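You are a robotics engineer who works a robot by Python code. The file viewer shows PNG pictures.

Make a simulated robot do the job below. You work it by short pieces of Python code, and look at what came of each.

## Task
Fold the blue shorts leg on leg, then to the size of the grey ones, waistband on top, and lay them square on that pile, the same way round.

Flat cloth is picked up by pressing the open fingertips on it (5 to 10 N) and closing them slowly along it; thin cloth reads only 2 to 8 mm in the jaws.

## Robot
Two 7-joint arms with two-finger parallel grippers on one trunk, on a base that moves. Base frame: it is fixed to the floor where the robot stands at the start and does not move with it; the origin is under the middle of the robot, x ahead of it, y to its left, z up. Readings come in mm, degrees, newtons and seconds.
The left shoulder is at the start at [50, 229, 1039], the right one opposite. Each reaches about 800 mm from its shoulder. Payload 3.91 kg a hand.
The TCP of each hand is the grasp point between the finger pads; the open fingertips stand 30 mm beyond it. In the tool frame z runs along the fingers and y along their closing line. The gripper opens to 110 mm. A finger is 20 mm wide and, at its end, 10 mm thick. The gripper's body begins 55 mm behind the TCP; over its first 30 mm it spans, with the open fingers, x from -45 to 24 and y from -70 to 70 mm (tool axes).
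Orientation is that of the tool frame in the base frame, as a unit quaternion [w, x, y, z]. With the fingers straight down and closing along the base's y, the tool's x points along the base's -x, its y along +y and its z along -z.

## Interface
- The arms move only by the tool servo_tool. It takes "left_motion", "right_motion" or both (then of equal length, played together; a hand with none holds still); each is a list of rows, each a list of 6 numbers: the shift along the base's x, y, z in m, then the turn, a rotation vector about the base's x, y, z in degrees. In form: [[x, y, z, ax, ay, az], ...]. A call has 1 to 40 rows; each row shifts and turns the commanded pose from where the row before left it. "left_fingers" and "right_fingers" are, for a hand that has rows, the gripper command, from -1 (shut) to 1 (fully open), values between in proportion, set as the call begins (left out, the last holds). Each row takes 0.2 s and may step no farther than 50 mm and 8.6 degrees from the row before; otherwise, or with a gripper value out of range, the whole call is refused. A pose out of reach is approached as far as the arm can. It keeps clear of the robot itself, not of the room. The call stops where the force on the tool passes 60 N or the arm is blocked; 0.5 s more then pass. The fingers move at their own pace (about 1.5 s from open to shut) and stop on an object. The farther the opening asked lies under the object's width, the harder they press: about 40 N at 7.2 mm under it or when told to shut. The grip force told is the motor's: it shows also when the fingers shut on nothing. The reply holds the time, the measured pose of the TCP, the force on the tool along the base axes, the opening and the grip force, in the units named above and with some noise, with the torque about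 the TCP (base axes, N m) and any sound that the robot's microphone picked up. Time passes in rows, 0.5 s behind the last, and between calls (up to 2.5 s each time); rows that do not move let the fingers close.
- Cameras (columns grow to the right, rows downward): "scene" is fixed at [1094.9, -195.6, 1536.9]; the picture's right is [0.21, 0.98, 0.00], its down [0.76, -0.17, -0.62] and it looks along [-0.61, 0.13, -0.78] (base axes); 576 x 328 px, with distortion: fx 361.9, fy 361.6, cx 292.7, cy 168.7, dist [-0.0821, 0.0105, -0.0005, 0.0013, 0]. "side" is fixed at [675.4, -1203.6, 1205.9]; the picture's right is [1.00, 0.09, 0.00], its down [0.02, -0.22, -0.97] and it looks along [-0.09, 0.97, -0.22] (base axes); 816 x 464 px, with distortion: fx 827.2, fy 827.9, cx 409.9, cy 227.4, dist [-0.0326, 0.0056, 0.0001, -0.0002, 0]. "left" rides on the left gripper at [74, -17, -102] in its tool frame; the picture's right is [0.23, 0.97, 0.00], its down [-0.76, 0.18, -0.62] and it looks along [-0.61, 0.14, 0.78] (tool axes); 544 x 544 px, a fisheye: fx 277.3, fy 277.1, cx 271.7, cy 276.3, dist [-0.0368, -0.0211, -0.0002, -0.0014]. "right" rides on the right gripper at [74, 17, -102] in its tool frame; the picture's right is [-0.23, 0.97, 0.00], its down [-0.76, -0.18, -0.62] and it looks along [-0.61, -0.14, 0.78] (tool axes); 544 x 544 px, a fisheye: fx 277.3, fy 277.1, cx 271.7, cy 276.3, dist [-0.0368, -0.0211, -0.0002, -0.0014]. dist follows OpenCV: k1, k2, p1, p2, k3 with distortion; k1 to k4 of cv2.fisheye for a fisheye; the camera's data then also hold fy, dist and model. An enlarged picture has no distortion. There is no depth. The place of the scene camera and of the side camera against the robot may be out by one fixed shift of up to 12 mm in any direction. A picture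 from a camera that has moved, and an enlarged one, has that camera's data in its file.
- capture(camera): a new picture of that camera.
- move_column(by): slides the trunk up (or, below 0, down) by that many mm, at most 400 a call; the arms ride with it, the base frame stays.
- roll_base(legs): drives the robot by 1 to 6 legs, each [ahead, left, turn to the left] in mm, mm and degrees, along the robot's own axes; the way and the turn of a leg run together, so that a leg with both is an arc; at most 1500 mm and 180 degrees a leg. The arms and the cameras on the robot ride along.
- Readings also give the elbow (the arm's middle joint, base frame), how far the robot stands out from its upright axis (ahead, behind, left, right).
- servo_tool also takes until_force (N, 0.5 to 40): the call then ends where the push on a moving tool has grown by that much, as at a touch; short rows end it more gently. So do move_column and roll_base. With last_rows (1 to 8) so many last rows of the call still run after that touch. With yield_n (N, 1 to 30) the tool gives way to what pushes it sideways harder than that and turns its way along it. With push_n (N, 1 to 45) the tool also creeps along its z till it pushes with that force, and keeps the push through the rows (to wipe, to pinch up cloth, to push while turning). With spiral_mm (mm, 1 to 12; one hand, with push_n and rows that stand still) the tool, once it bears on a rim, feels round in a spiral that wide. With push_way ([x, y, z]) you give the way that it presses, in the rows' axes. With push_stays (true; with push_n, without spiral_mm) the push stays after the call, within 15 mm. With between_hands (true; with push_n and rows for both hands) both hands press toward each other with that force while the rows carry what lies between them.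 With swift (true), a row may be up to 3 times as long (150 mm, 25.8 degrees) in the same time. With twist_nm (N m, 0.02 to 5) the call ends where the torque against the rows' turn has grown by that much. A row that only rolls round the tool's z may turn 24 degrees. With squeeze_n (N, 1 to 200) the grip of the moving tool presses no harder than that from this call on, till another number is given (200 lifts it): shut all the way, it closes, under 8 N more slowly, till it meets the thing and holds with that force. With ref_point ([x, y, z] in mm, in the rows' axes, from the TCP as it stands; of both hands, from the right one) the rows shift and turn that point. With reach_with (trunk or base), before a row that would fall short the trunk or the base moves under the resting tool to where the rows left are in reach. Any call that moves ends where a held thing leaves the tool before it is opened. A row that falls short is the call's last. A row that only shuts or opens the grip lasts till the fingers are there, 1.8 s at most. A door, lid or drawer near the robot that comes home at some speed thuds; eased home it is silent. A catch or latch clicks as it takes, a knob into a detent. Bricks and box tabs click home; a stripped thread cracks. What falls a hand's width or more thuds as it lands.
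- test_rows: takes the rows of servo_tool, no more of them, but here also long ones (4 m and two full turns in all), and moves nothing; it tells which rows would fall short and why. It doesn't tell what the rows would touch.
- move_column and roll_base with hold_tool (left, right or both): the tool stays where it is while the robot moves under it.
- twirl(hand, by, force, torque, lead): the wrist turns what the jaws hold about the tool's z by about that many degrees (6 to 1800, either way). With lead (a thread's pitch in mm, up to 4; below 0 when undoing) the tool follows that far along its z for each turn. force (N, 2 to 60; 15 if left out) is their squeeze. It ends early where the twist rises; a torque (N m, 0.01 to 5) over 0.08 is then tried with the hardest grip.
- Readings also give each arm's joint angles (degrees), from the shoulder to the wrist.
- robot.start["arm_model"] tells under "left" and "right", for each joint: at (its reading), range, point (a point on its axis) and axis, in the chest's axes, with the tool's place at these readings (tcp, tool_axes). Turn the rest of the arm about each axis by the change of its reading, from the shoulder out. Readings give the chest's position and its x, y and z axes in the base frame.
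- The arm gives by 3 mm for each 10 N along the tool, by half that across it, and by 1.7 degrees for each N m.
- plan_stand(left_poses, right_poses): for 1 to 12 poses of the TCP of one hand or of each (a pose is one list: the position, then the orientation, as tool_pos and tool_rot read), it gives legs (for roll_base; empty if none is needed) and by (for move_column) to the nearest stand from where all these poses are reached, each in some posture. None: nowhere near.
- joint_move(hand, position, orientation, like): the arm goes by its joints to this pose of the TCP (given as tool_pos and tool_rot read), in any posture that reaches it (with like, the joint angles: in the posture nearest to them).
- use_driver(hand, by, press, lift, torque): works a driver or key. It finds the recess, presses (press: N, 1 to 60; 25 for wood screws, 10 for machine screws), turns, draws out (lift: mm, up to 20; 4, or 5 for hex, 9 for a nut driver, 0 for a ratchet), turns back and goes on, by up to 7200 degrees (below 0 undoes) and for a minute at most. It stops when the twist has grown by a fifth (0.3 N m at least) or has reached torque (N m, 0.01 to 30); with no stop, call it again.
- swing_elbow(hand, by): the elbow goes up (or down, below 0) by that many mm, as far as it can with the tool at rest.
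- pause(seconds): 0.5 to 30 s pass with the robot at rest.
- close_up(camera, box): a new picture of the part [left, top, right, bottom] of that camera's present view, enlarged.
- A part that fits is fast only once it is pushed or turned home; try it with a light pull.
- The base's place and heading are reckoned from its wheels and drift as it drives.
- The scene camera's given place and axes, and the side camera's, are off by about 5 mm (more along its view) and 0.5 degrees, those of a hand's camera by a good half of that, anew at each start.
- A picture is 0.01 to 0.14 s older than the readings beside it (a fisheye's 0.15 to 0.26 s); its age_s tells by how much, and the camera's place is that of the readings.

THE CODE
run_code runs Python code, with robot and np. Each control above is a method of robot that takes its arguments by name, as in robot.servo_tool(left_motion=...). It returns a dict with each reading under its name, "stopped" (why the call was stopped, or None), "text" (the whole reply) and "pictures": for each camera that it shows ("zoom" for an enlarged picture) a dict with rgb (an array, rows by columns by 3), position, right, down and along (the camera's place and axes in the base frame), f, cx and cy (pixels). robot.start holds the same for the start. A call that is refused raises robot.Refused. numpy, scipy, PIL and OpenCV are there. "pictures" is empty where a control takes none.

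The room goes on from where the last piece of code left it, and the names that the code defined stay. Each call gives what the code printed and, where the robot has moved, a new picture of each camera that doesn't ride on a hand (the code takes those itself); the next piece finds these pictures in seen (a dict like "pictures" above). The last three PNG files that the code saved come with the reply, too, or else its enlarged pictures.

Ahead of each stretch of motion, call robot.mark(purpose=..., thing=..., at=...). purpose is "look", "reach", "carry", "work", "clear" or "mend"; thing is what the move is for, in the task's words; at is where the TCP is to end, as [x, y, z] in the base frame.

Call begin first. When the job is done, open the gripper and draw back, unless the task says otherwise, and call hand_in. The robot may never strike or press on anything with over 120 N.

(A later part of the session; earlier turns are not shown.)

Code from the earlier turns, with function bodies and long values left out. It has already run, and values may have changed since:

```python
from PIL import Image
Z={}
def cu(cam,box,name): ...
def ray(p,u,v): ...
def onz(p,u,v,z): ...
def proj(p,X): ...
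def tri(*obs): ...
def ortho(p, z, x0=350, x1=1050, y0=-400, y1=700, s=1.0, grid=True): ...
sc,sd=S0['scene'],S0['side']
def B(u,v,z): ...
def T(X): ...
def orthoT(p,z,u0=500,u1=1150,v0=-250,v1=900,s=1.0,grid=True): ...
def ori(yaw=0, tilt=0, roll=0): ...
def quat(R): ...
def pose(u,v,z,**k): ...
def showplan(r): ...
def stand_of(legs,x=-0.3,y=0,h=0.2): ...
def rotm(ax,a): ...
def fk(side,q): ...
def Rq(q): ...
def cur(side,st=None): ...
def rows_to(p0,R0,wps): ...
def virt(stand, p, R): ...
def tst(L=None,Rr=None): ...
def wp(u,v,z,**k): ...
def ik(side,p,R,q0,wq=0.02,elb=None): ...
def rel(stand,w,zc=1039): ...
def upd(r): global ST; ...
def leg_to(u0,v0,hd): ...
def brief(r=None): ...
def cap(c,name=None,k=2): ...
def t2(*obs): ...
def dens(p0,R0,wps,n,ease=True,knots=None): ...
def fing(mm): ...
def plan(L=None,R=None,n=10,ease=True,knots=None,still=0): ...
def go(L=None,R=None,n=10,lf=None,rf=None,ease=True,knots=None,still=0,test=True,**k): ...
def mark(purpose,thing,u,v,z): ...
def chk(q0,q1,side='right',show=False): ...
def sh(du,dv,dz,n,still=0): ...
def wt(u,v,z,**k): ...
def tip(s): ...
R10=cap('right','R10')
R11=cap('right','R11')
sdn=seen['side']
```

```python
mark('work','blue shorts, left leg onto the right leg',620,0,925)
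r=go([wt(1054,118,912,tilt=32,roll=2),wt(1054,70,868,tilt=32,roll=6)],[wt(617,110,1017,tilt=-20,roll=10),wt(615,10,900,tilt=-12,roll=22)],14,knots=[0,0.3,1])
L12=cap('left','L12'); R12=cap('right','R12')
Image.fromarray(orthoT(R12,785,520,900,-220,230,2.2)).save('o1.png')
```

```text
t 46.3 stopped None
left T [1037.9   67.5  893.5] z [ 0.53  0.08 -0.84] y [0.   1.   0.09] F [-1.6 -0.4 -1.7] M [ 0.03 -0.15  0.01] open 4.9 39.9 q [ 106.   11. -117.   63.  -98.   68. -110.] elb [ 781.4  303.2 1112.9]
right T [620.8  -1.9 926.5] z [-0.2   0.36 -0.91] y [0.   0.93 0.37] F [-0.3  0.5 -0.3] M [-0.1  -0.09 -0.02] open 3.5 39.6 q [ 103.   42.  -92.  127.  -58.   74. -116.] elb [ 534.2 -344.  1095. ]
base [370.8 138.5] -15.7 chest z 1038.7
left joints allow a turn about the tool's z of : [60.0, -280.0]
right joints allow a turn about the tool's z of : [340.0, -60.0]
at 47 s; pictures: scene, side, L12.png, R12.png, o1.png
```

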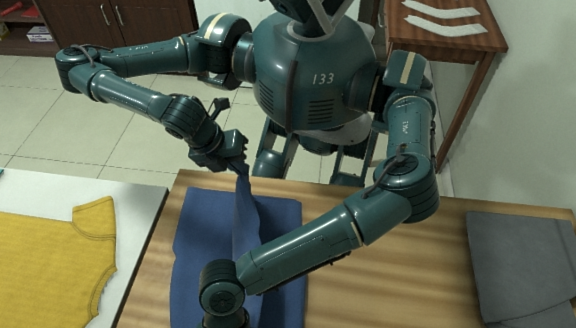

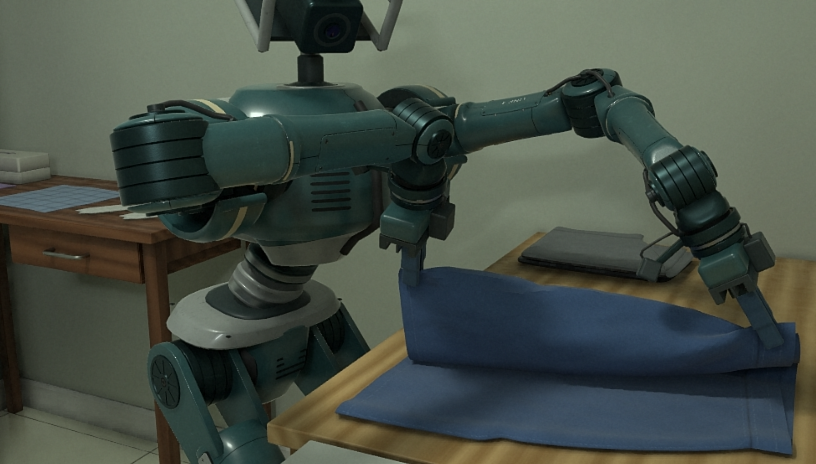

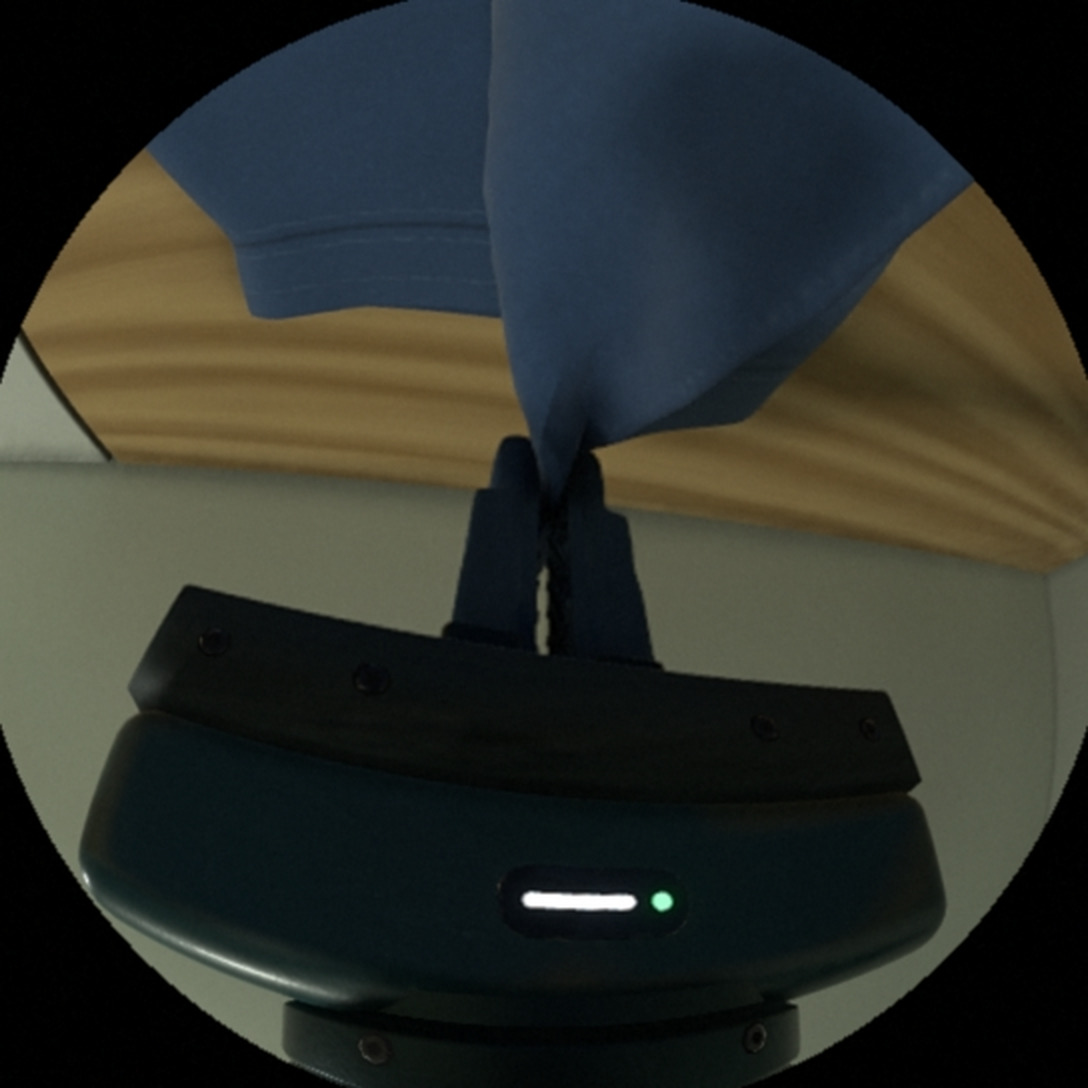

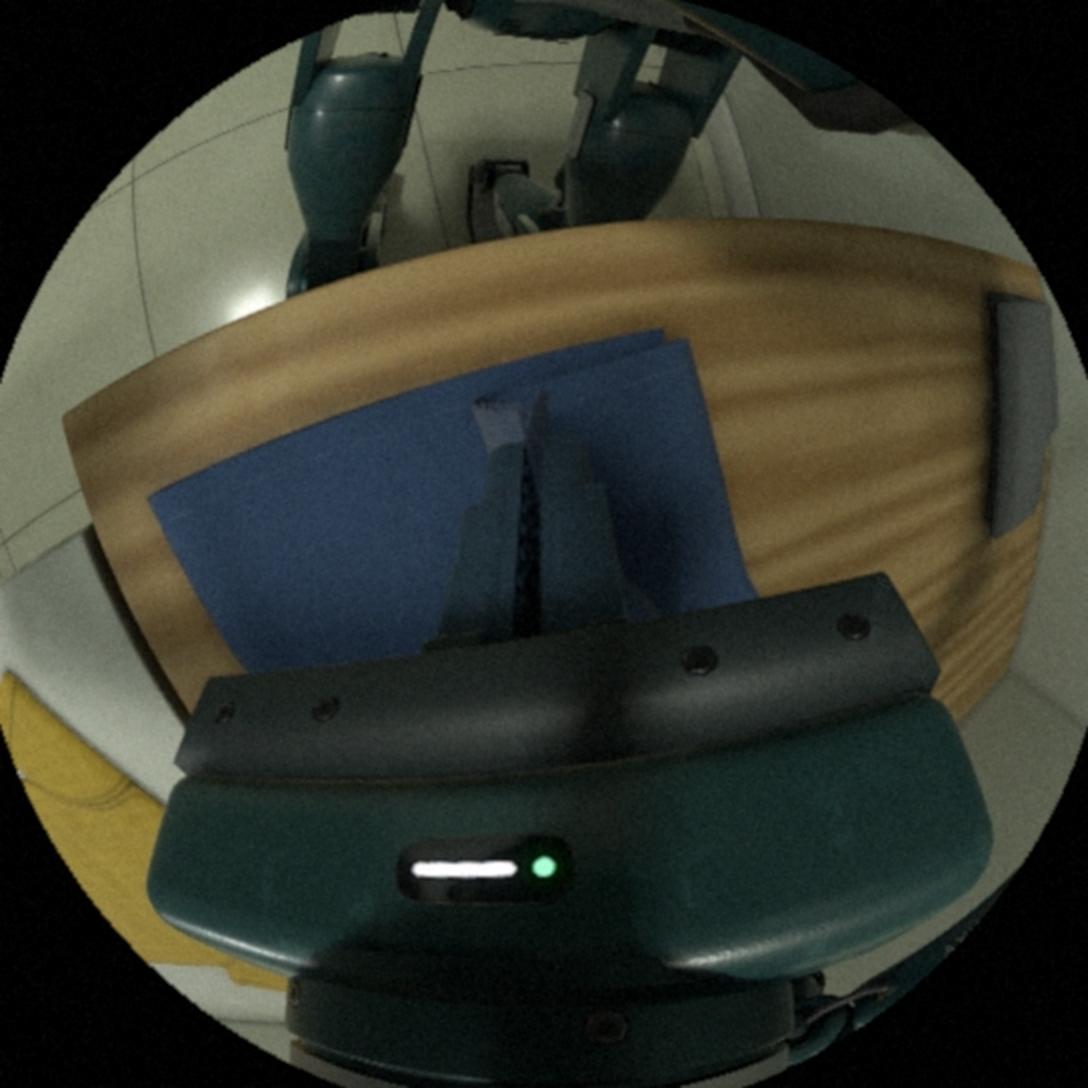

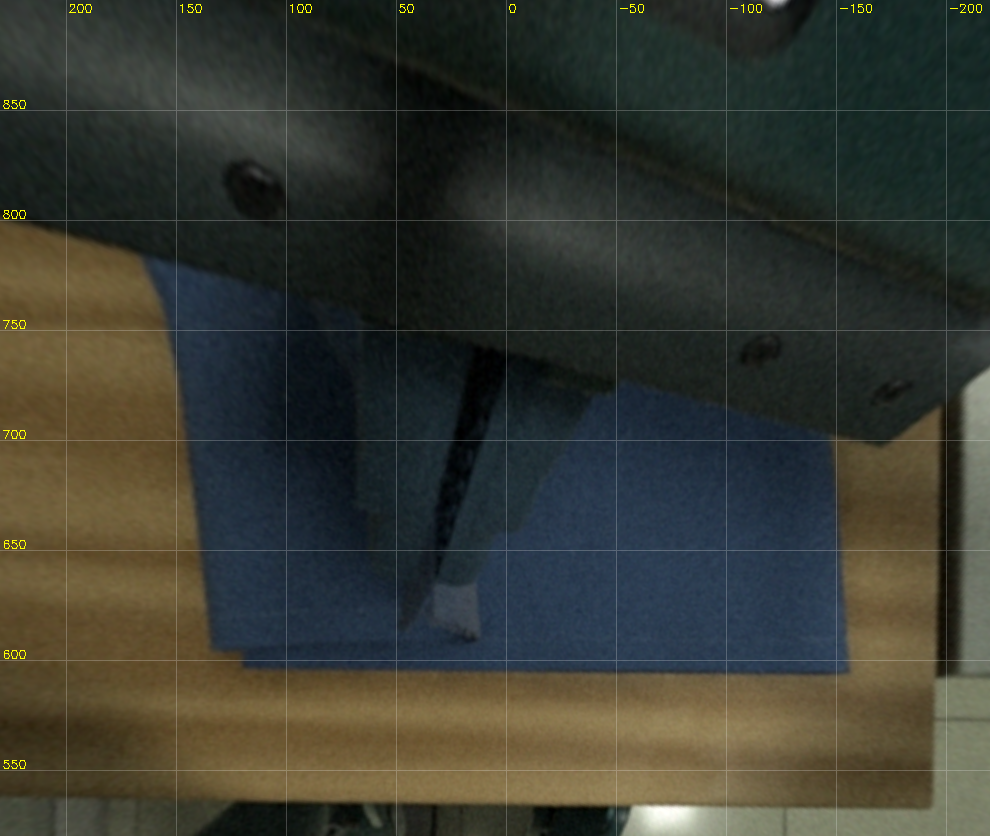

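```python
mark('work','blue shorts, left leg onto the right leg',612,-122,822)
r=go([wt(1050,6,815,tilt=32,roll=12)],[wt(608,-103,800,tilt=-8,roll=38)],12)
L13=cap('left','L13'); R13=cap('right','R13')
Image.fromarray(orthoT(R13,785,520,900,-220,230,2.2)).save('o1.png')
```

```text
t 49.5 stopped None
left T [1.0337e+03 1.0000e+00 8.3970e+02] z [ 0.53  0.18 -0.83] y [-0.01  0.98  0.21] F [-3.1 -0.7 -2.2] M [ 0.01 -0.19  0.01] open 4.9 40.1 q [  95.   -8. -118.   38.  -98.   71. -116.] elb [ 759.3  204.8 1057.1]
right T [ 612.6 -121.2  824.3] z [-0.14  0.61 -0.78] y [0.   0.79 0.62] F [ 1.6  1.2 -0.3] M [-0.05 -0.07 -0.03] open 3.5 40.2 q [  84.   71.  -97.  124.  -60.   67. -156.] elb [ 395.2 -403.4 1023.9]
base [370.8 138.5] -15.7 chest z 1038.3
left joints allow a turn about the tool's z of : [50.0, -290.0]
right joints allow a turn about the tool's z of : [340.0, -10.0]
at 50 s; pictures: scene, side, L13.png, R13.png, o1.png
```

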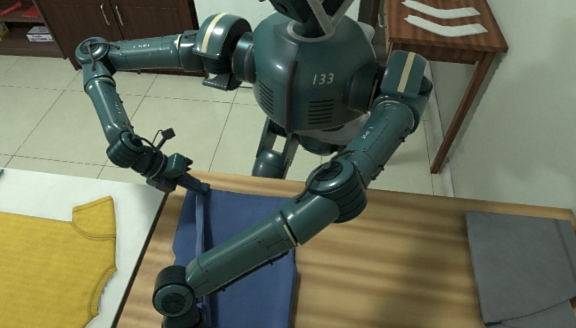

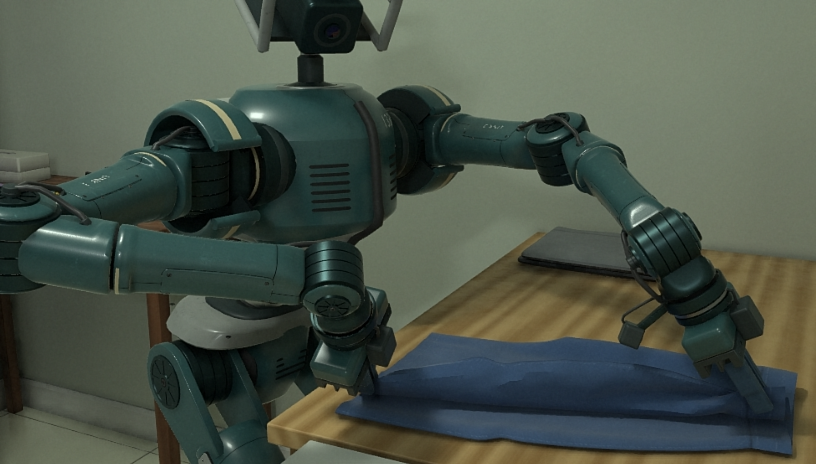

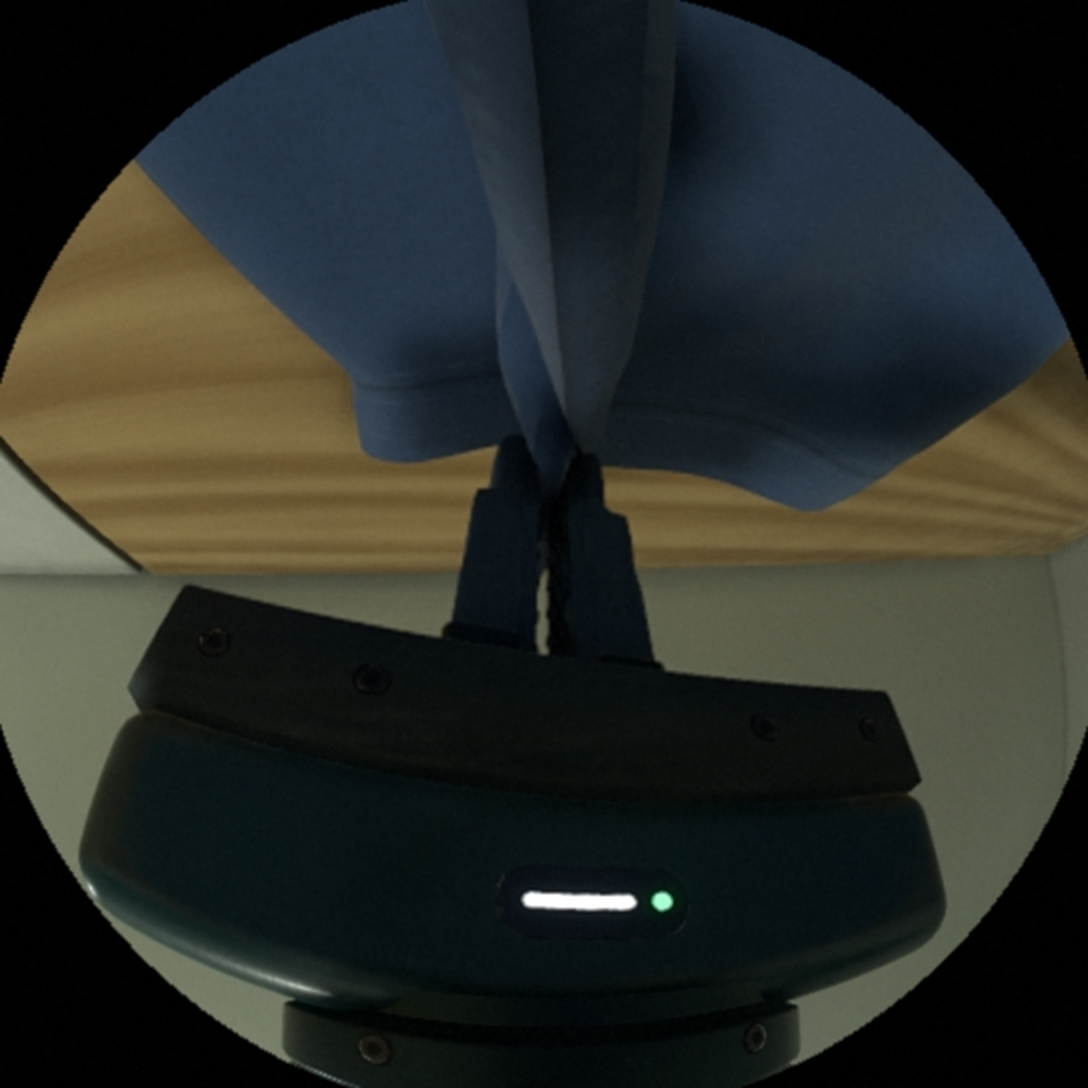

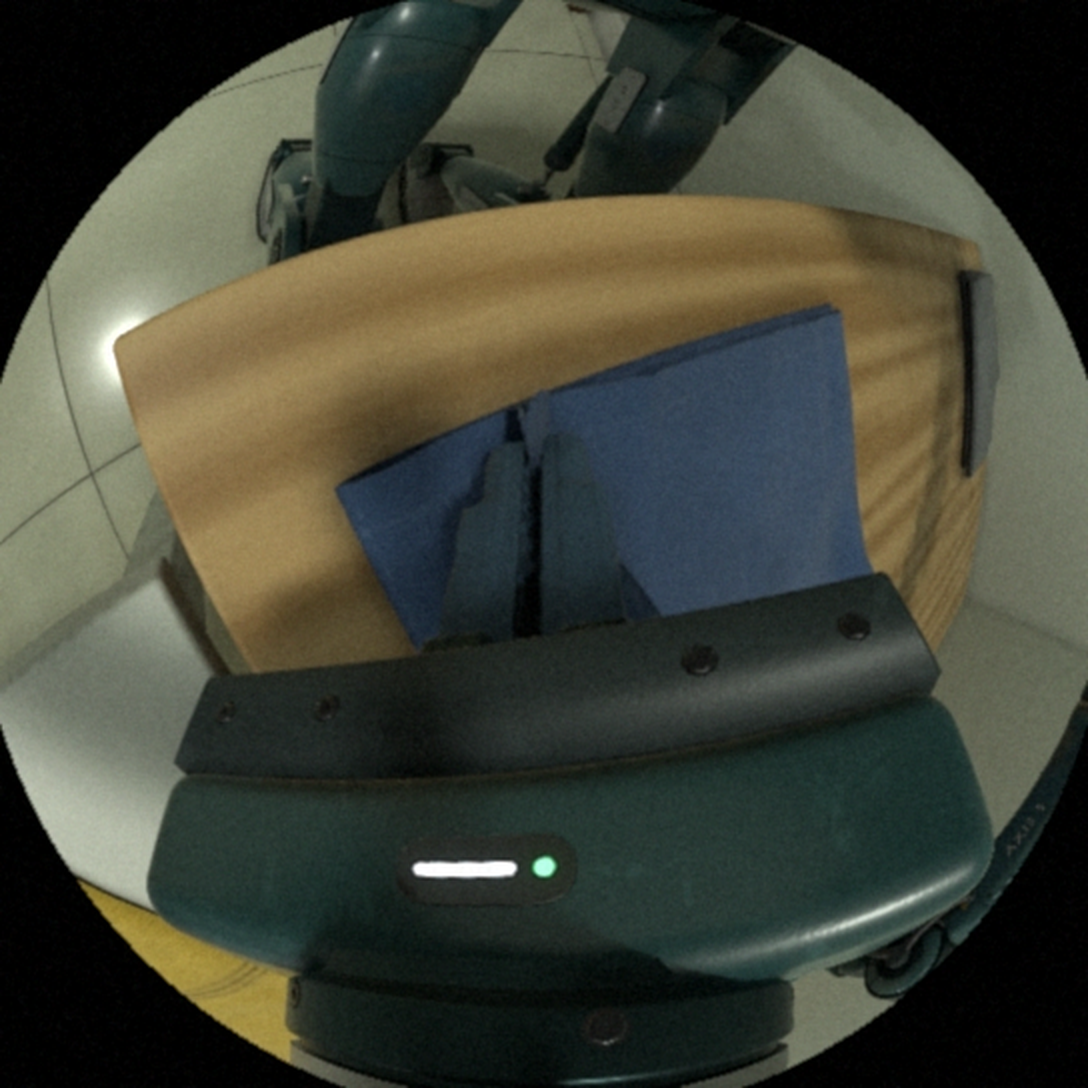

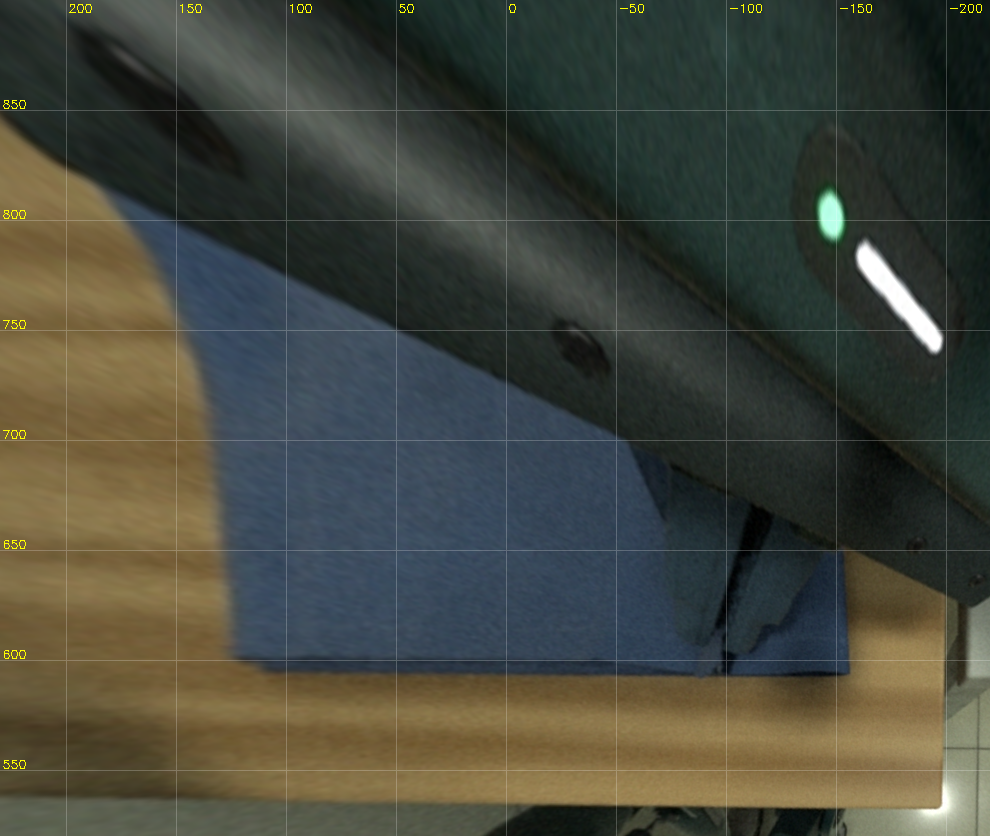

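```python
p=cu('side',[320,290,816,464],'s_now')
p=cu('scene',[150,150,330,328],'c_now')
Image.fromarray(orthoT(L13,795,880,1150,-150,250,2.5)).save('o2.png')
```

```text
s_now {'position': array([  675.4, -1203.6,  1205.9]), 'right': array([0.9957, 0.093 , 0.    ]), 'down': array([ 0.0209, -0.2233, -0.9745]), 'along': array([-0.0906,  0.9703, -0.2243]), 'f': 1348.5, 'cx': 146.9, 'cy': 65.1, 'age_s': 0.044, 'rgb': (459, 816, 3)}
c_now {'position': array([1094.9, -195.5, 1536.9]), 'right': array([0.2141, 0.9768, 0.    ]), 'down': array([ 0.7637, -0.1674, -0.6235]), 'along': array([-0.6091,  0.1335, -0.7818]), 'f': 643.8, 'cx': 385.3, 'cy': 33.6, 'age_s': 0.052, 'rgb': (326, 576, 3)}
at 50 s; pictures: s_now.png, c_now.png, o2.png
```

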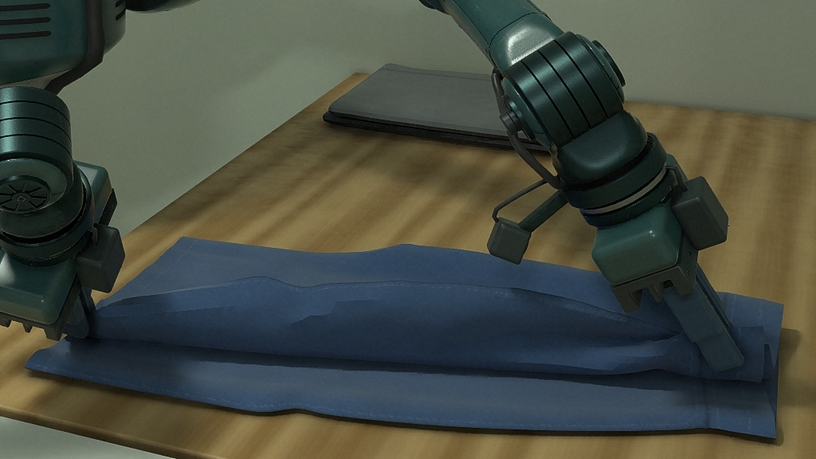

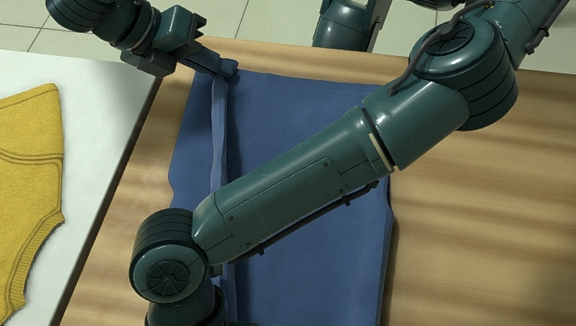

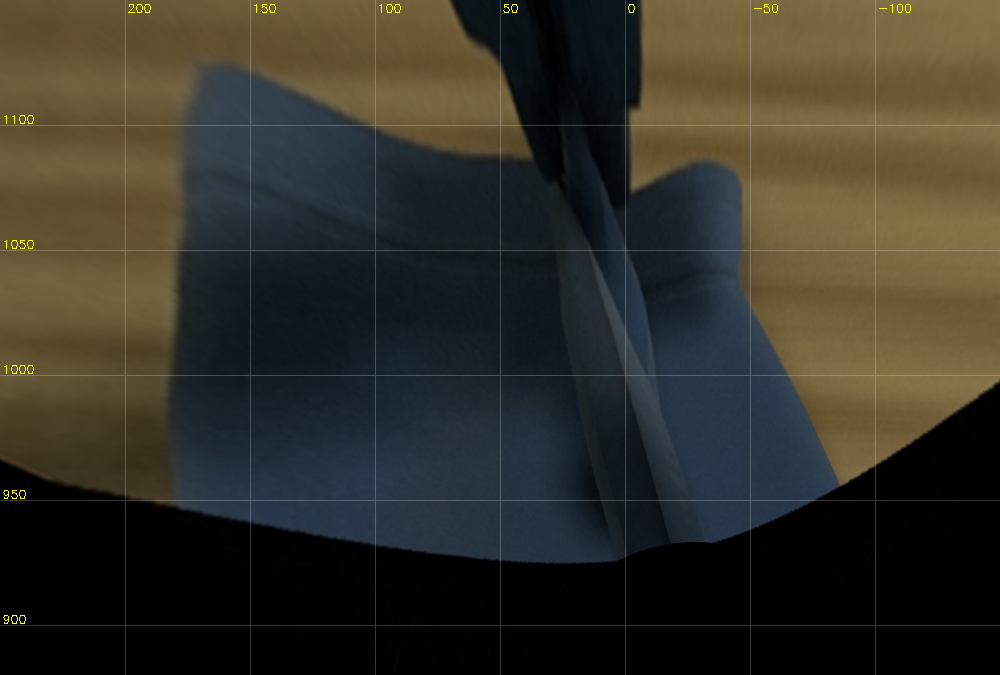

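```python
mark('work','blue shorts, left leg onto the right leg',614,-128,818)
r=go([wt(1047,0,809,tilt=34,roll=21)],[wt(610,-109,796,tilt=-8,roll=40)],4)
if r:
    mark('clear','blue shorts',614,-150,826)
    r=go([wt(1047,-24,815,tilt=36,roll=12)],[wt(610,-133,802,tilt=-8,roll=28)],4,lf=45,rf=45,ease=False)
L14=cap('left','L14'); R14=cap('right','R14')
```

```text
t 51.1 stopped None
left T [1031.2   -9.   832.5] z [ 0.56  0.3  -0.78] y [-0.    0.93  0.36] F [-1.6 -0.5 -1.8] M [ 0.04 -0.2  -0.02] open 4.9 39.9 q [  90.  -18. -122.   22. -100.   75. -125.] elb [ 730.3  158.5 1028. ]
right T [ 613.8 -128.1  818.5] z [-0.14  0.64 -0.76] y [-0.    0.77  0.64] F [ 0.4  1.1 -0.2] M [-0.06 -0.04 -0.02] open 3.5 39.6 q [  83.   72.  -97.  122.  -59.   67. -160.] elb [ 389.7 -403.1 1021. ]
base [370.8 138.5] -15.7 chest z 1038.3
left joints allow a turn about the tool's z of : [40.0, -300.0]
right joints allow a turn about the tool's z of : [340.0, -10.0]
t 52.6 stopped None
left T [1029.3  -29.   838.8] z [ 0.59  0.17 -0.79] y [0.   0.98 0.21] F [-0.8 -0.2 -1.9] M [ 0.05 -0.2  -0.02] open 44.7 0.1 q [  93.  -14. -120.   32. -100.   70. -116.] elb [ 743.8  177.1 1046. ]
right T [ 614.6 -147.6  828.3] z [-0.13  0.47 -0.87] y [-0.    0.88  0.47] F [-0.5  0.4 -0.2] M [-0.03 -0.04 -0.02] open 44.7 0.0 q [  88.   71.  -96.  125.  -67.   74. -150.] elb [ 391.8 -403.3 1031.1]
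base [370.8 138.5] -15.7 chest z 1038.2
left joints allow a turn about the tool's z of : [50.0, -290.0]
right joints allow a turn about the tool's z of : [330.0, -20.0]
at 53 s; pictures: scene, side, L14.png, R14.png
```

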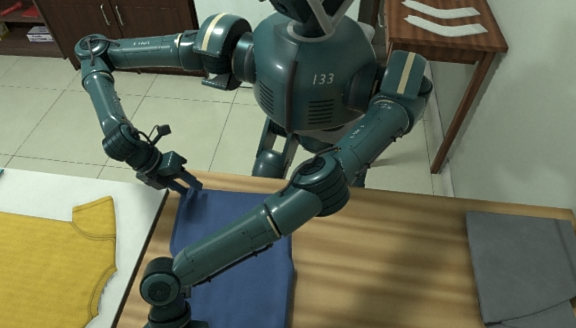

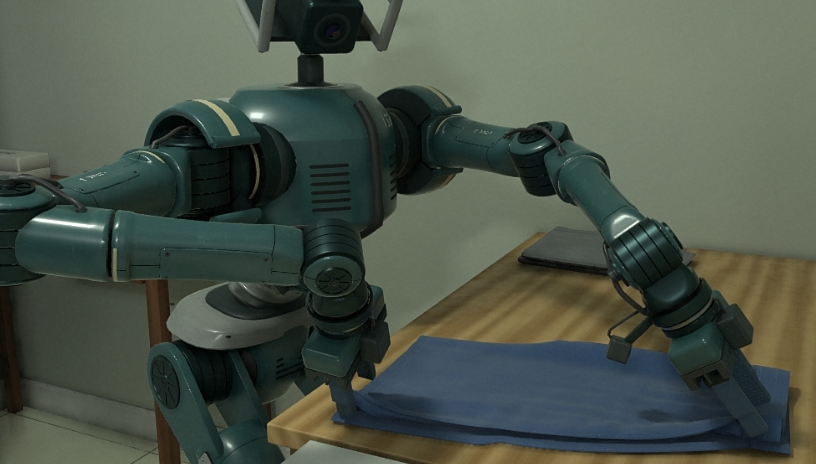

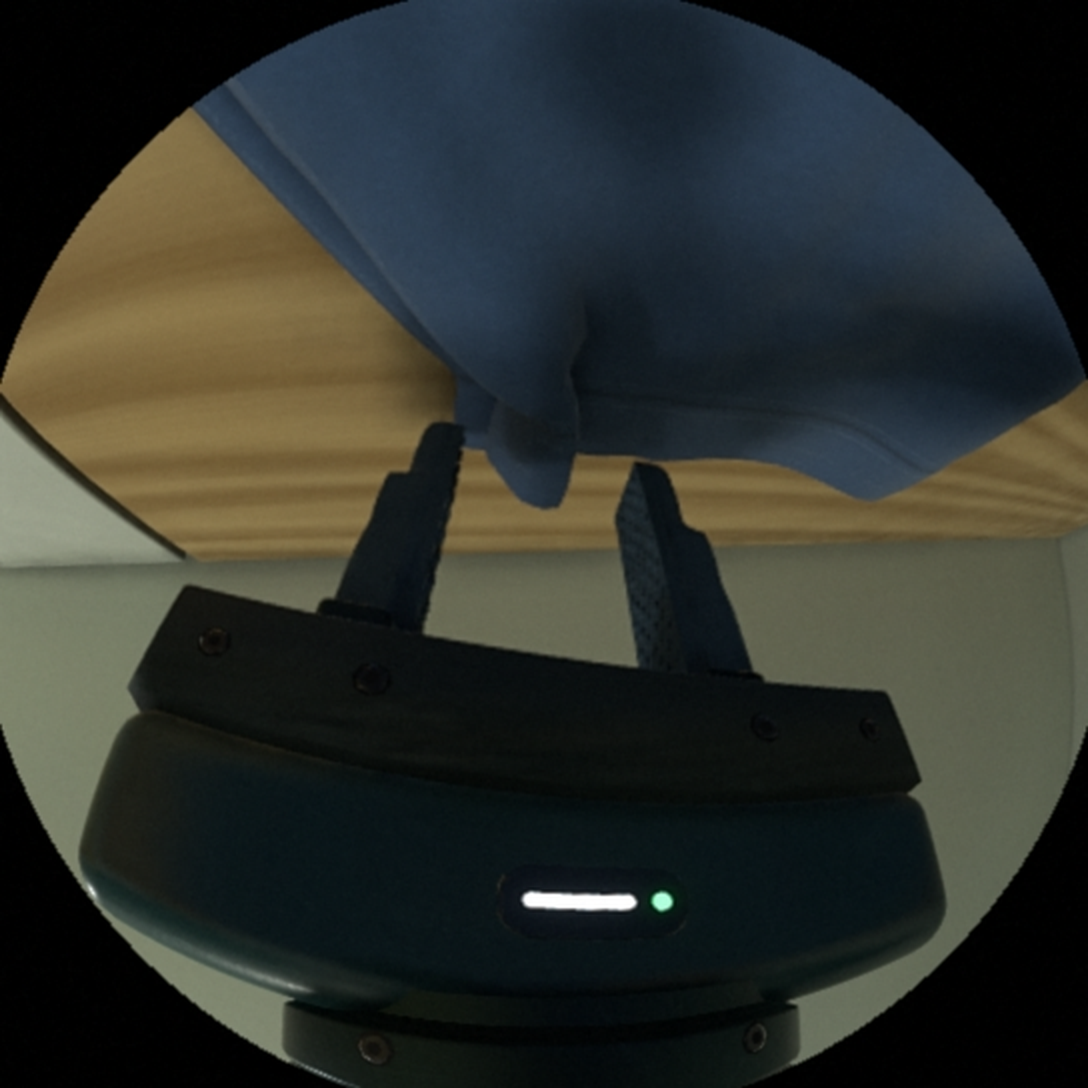

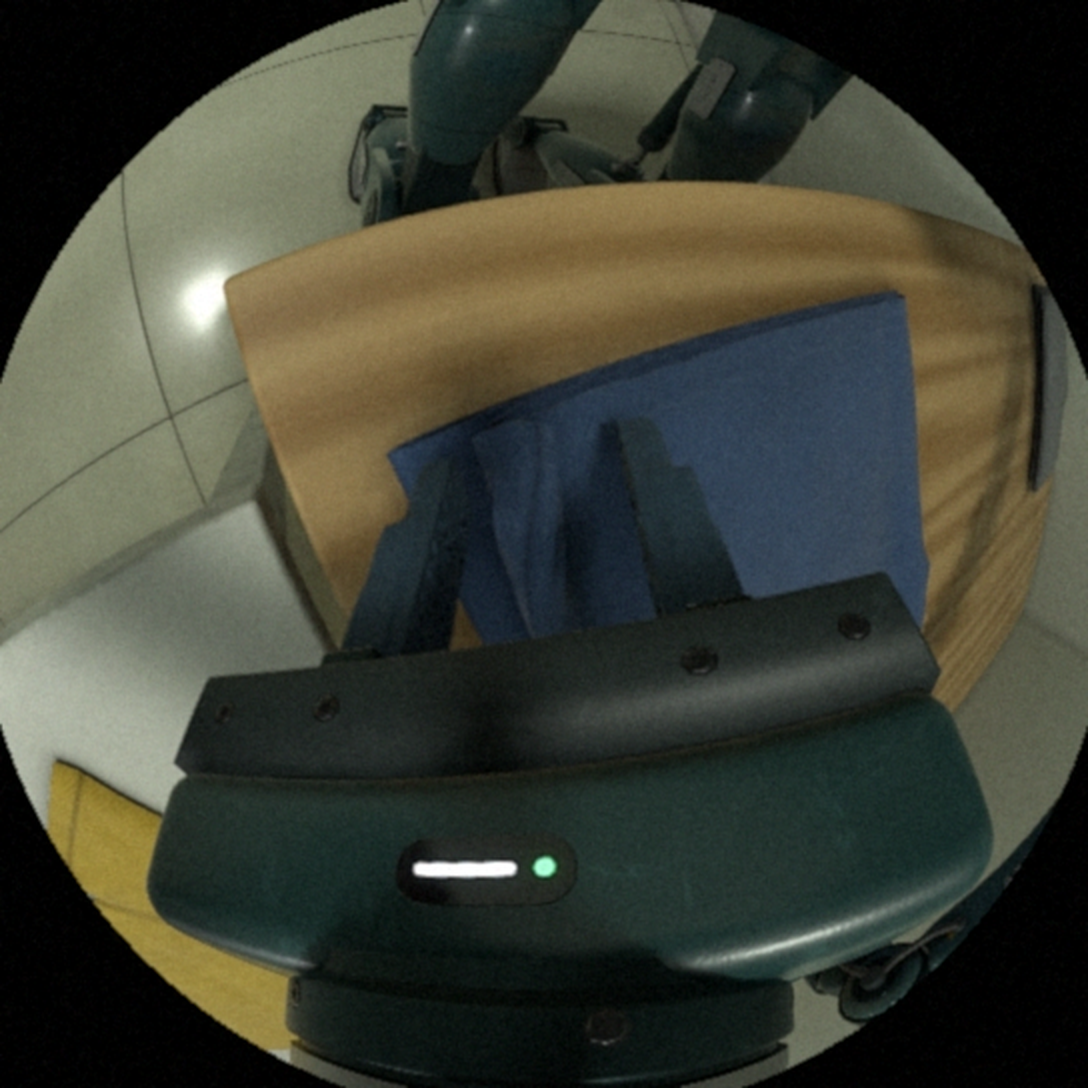

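```python
p=cu('side',[320,340,540,464],'s_a')
p=cu('side',[620,340,816,464],'s_b')
p=cu('right',[170,170,370,340],'r_a')
```

```text
s_a {'position': array([  675.4, -1203.6,  1205.9]), 'right': array([0.9957, 0.093 , 0.    ]), 'down': array([ 0.0209, -0.2233, -0.9745]), 'along': array([-0.0906,  0.9703, -0.2243]), 'f': 3045.8, 'cx': 333.6, 'cy': -414.6, 'age_s': 0.025, 'rgb': (459, 816, 3)}
s_b {'position': array([  675.4, -1203.6,  1205.9]), 'right': array([0.9957, 0.093 , 0.    ]), 'down': array([ 0.0209, -0.2233, -0.9745]), 'along': array([-0.0906,  0.9703, -0.2243]), 'f': 3013.4, 'cx': -723.4, 'cy': -411.1, 'age_s': 0.025, 'rgb': (459, 816, 3)}
r_a {'position': array([ 460.2, -362.7,  935.1]), 'right': array([0.504 , 0.7464, 0.4348]), 'down': array([ 0.6549, -0.6584,  0.371 ]), 'along': array([ 0.5631,  0.0977, -0.8206]), 'f': 673.1, 'cx': 277.0, 'cy': 333.6, 'age_s': 0.195, 'rgb': (544, 544, 3)}
at 53 s; pictures: s_a.png, s_b.png, r_a.png
```

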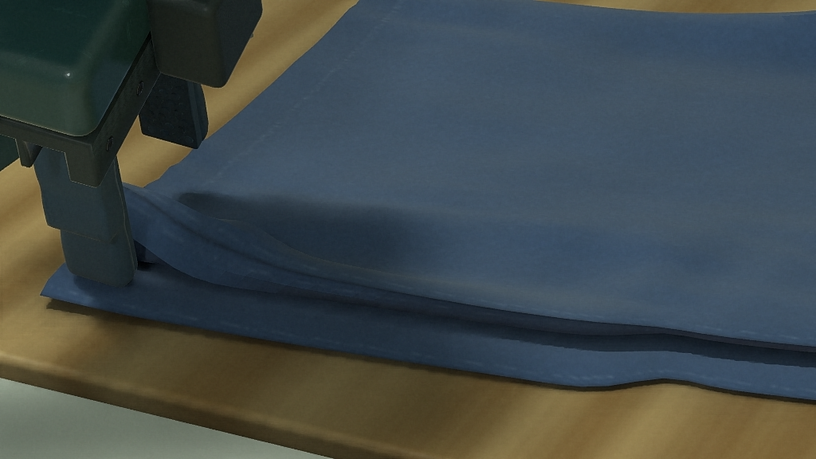

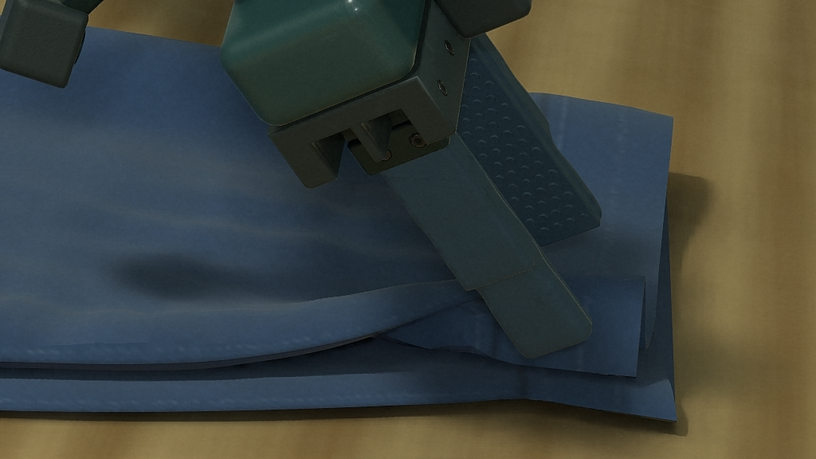

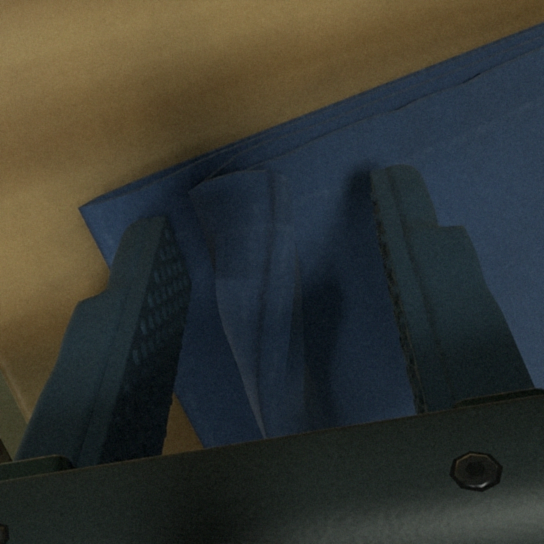

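```python
ra=Z['r_a']; sa=Z['s_a']; sb=Z['s_b']
for z in (790,797,804): print(z,'curl outer',T(onz(ra,190,192,z)),'curl inner',T(onz(ra,272,170,z)),T(onz(ra,300,260,z)))
print('lower hem corner',t2((ra,79,207),(sa,42,294)),T(onz(ra,79,207,782)))
print('waist curl top',t2((L14,277,253),(sb,644,277)),'lower waist corner',t2((L14,230,222),(sb,675,419)))
for z in (810,820,830): print(z,T(onz(L14,277,253,z)),T(onz(L14,288,212,z)),T(onz(L14,247,222,z)))
print(tip('left'),tip('right'))
```

```text
790 curl outer [ 599.9 -147.9  790. ] curl inner [ 601.8 -127.2  790. ] [ 626.4 -125.4  790. ]
797 curl outer [ 597.8 -149.8  797. ] curl inner [ 599.6 -130.1  797. ] [ 622.9 -128.4  797. ]
804 curl outer [ 595.6 -151.6  804. ] curl inner [ 597.4 -132.9  804. ] [ 619.5 -131.3  804. ]
lower hem corner (array([ 597.5, -170.1,  787.2]), [2.7, 2.7]) [ 596.7 -171.3  782. ]
waist curl top (array([1059.4,  -19.2,  821.7]), [0.8, 0.8]) lower waist corner (array([1071.2,  -46.1,  794.4]), [2.2, 2.2])
810 [1095.1  -10.7  810. ] [1031.5  -17.7  810. ] [1043.8  -37.5  810. ]
820 [1066.5  -17.3  820. ] [1012.8  -23.2  820. ] [1023.2  -39.9  820. ]
830 [1037.9  -23.8  830. ] [994.  -28.7 830. ] [1002.5  -42.4  830. ]
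[1046.9  -24.   815. ] [ 610.7 -133.6  802.1]
at 53 s; pictures: none, as the robot has not moved
```

```python
print('white corner',t2((sc,167,187),(sd,310,441)))
mark('work','blue shorts, curled corners',612,-205,835)
r=go([wt(1050,-22,812,tilt=35,roll=-3),wt(1050,-55,812,tilt=35,roll=-10),wt(1048,-85,818,tilt=35,roll=-14)],
     [wt(611,-135,793,tilt=-6,roll=2),wt(611,-170,793,tilt=-6,roll=-6),wt(611,-205,798,tilt=-6,roll=-8)],16,knots=[0,0.36,0.7,1],ease=False)
L15=cap('left','L15'); R15=cap('right','R15')
```

```text
white corner (array([ 598.3, -209.4,  779.6]), [1.4, 1.4])
t 56.2 stopped None
left T [1030.1  -79.7  841.6] z [ 0.58 -0.19 -0.8 ] y [-0.    0.97 -0.23] F [-0.6 -0.2 -1. ] M [ 0.01 -0.12  0.01] open 44.7 0.0 q [  93.   -8. -113.   40. -100.   53. -102.] elb [ 758.7  203.7 1047.1]
right T [ 614.  -200.1  827.5] z [-0.11 -0.14 -0.98] y [-0.    0.99 -0.14] F [-0.2  0.6  0. ] M [-0.07 -0.02  0.01] open 44.7 0.1 q [  98.   63. -104.  131.  -92.   92. -128.] elb [ 434.6 -395.4 1054.9]
base [370.8 138.5] -15.7 chest z 1038.0
left joints allow a turn about the tool's z of : [70.0, -280.0]
right joints allow a turn about the tool's z of : [300.0, -40.0]
at 57 s; pictures: scene, side, L15.png, R15.png
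```

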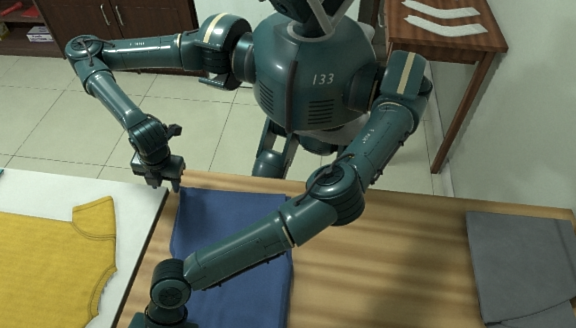

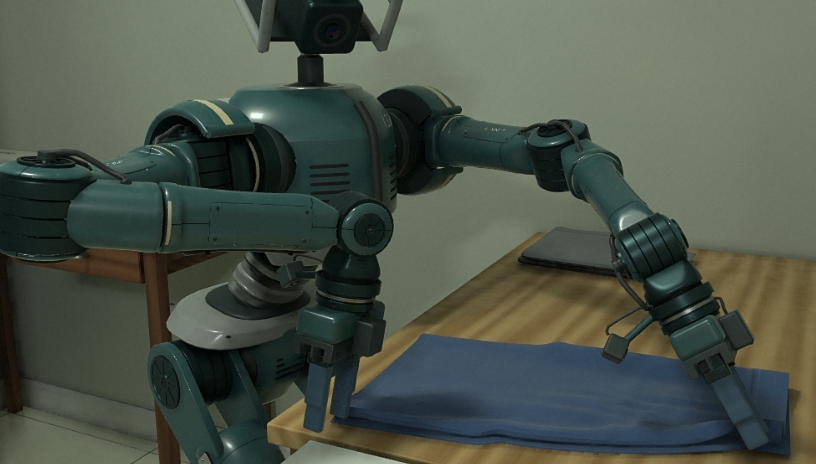

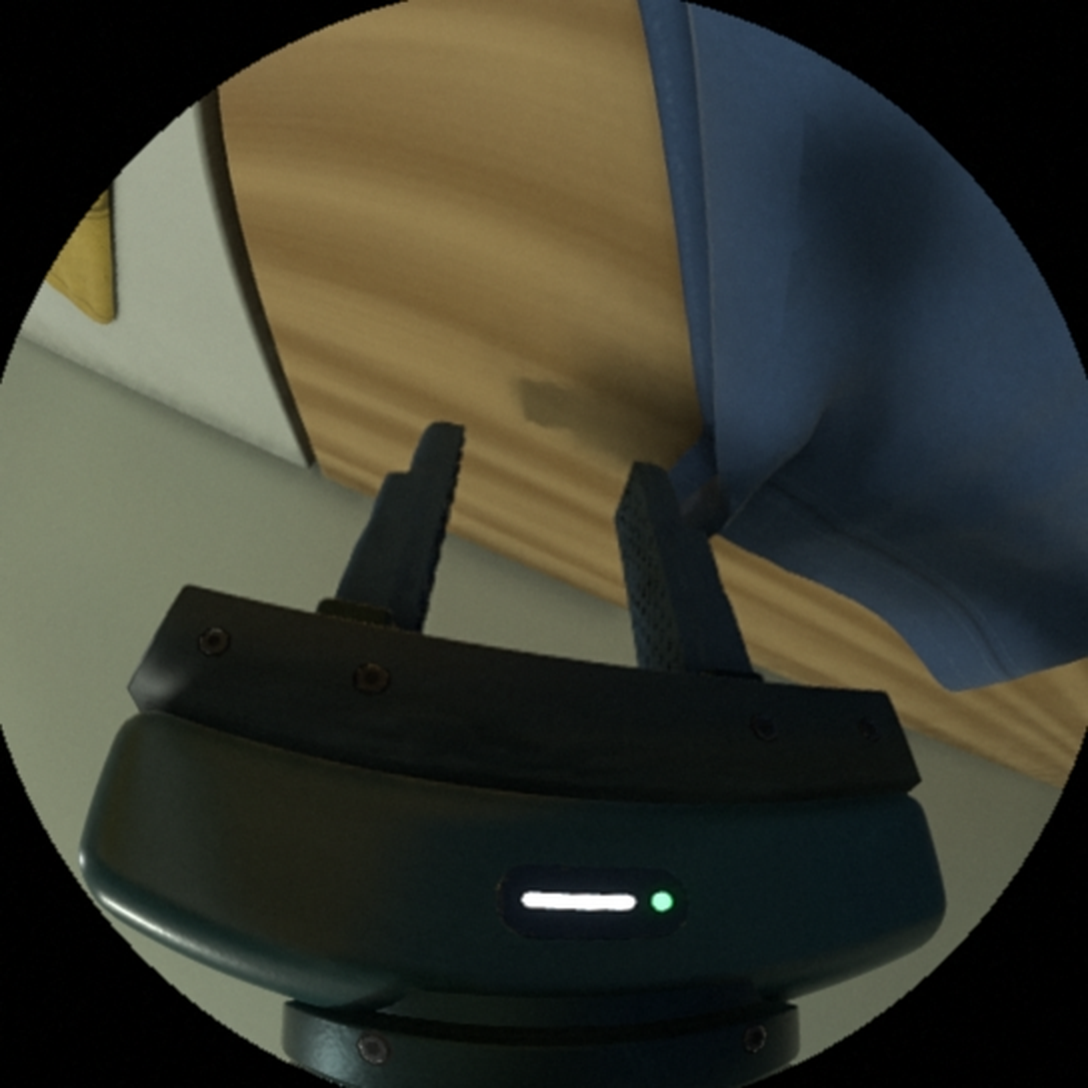

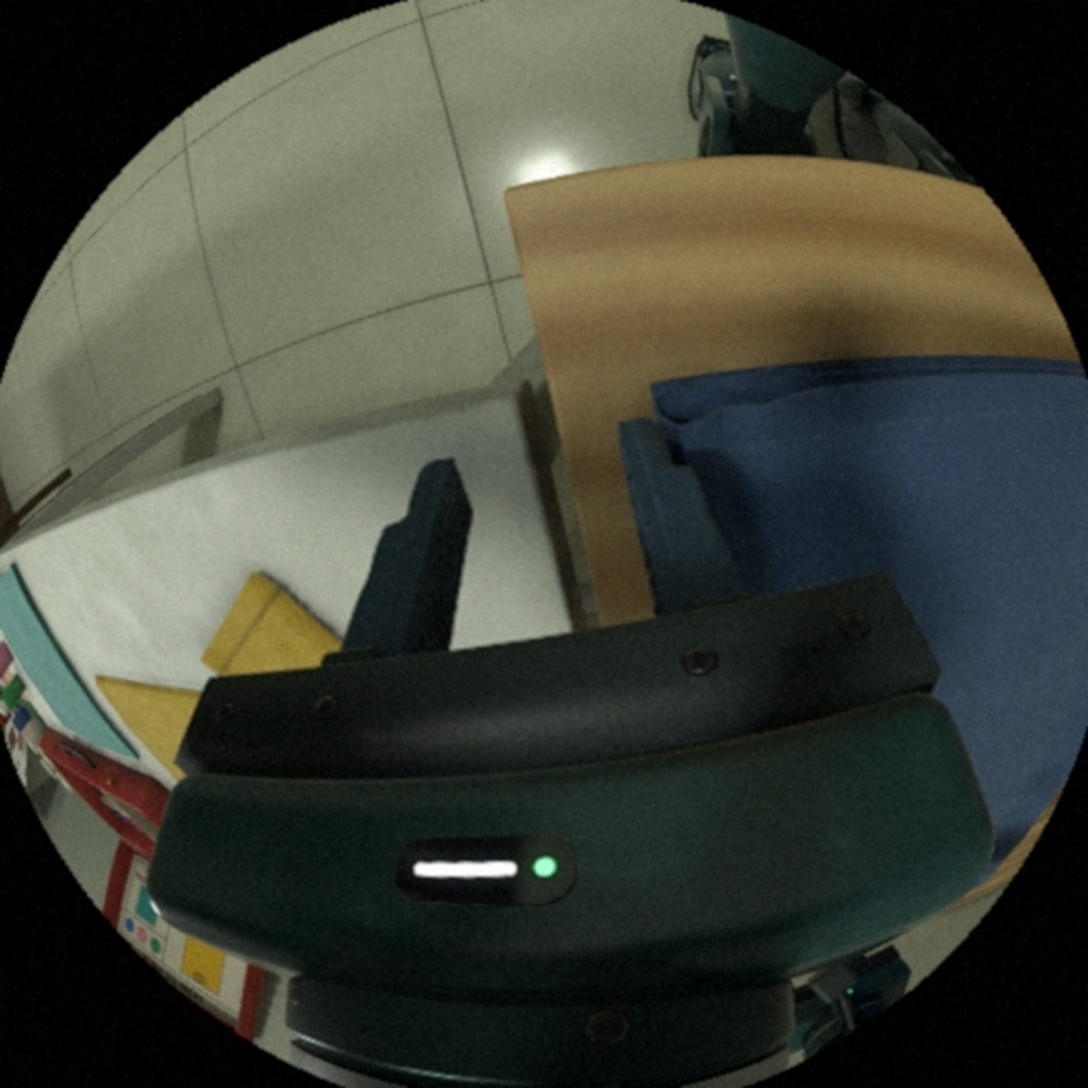

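```python
p=cu('side',[660,360,816,464],'s_b')
p=cu('left',[290,170,470,350],'l_a')
p=cu('side',[320,290,816,464],'s_now')
```

```text
s_b {'position': array([  675.4, -1203.6,  1205.9]), 'right': array([0.9957, 0.093 , 0.    ]), 'down': array([ 0.0209, -0.2233, -0.9745]), 'along': array([-0.0906,  0.9703, -0.2243]), 'f': 3586.5, 'cx': -1026.0, 'cy': -576.6, 'age_s': 0.025, 'rgb': (459, 816, 3)}
l_a {'position': array([ 829.3, -388.3,  885.8]), 'right': array([ 0.1338,  0.9245, -0.3571]), 'down': array([0.3829, 0.284 , 0.879 ]), 'along': array([ 0.9141, -0.2543, -0.316 ]), 'f': 589.7, 'cx': -39.2, 'cy': 325.1, 'age_s': 0.21, 'rgb': (544, 544, 3)}
s_now {'position': array([  675.4, -1203.6,  1205.9]), 'right': array([0.9957, 0.093 , 0.    ]), 'down': array([ 0.0209, -0.2233, -0.9745]), 'along': array([-0.0906,  0.9703, -0.2243]), 'f': 1348.5, 'cx': 146.9, 'cy': 65.1, 'age_s': 0.025, 'rgb': (459, 816, 3)}
at 57 s; pictures: s_b.png, l_a.png, s_now.png
```

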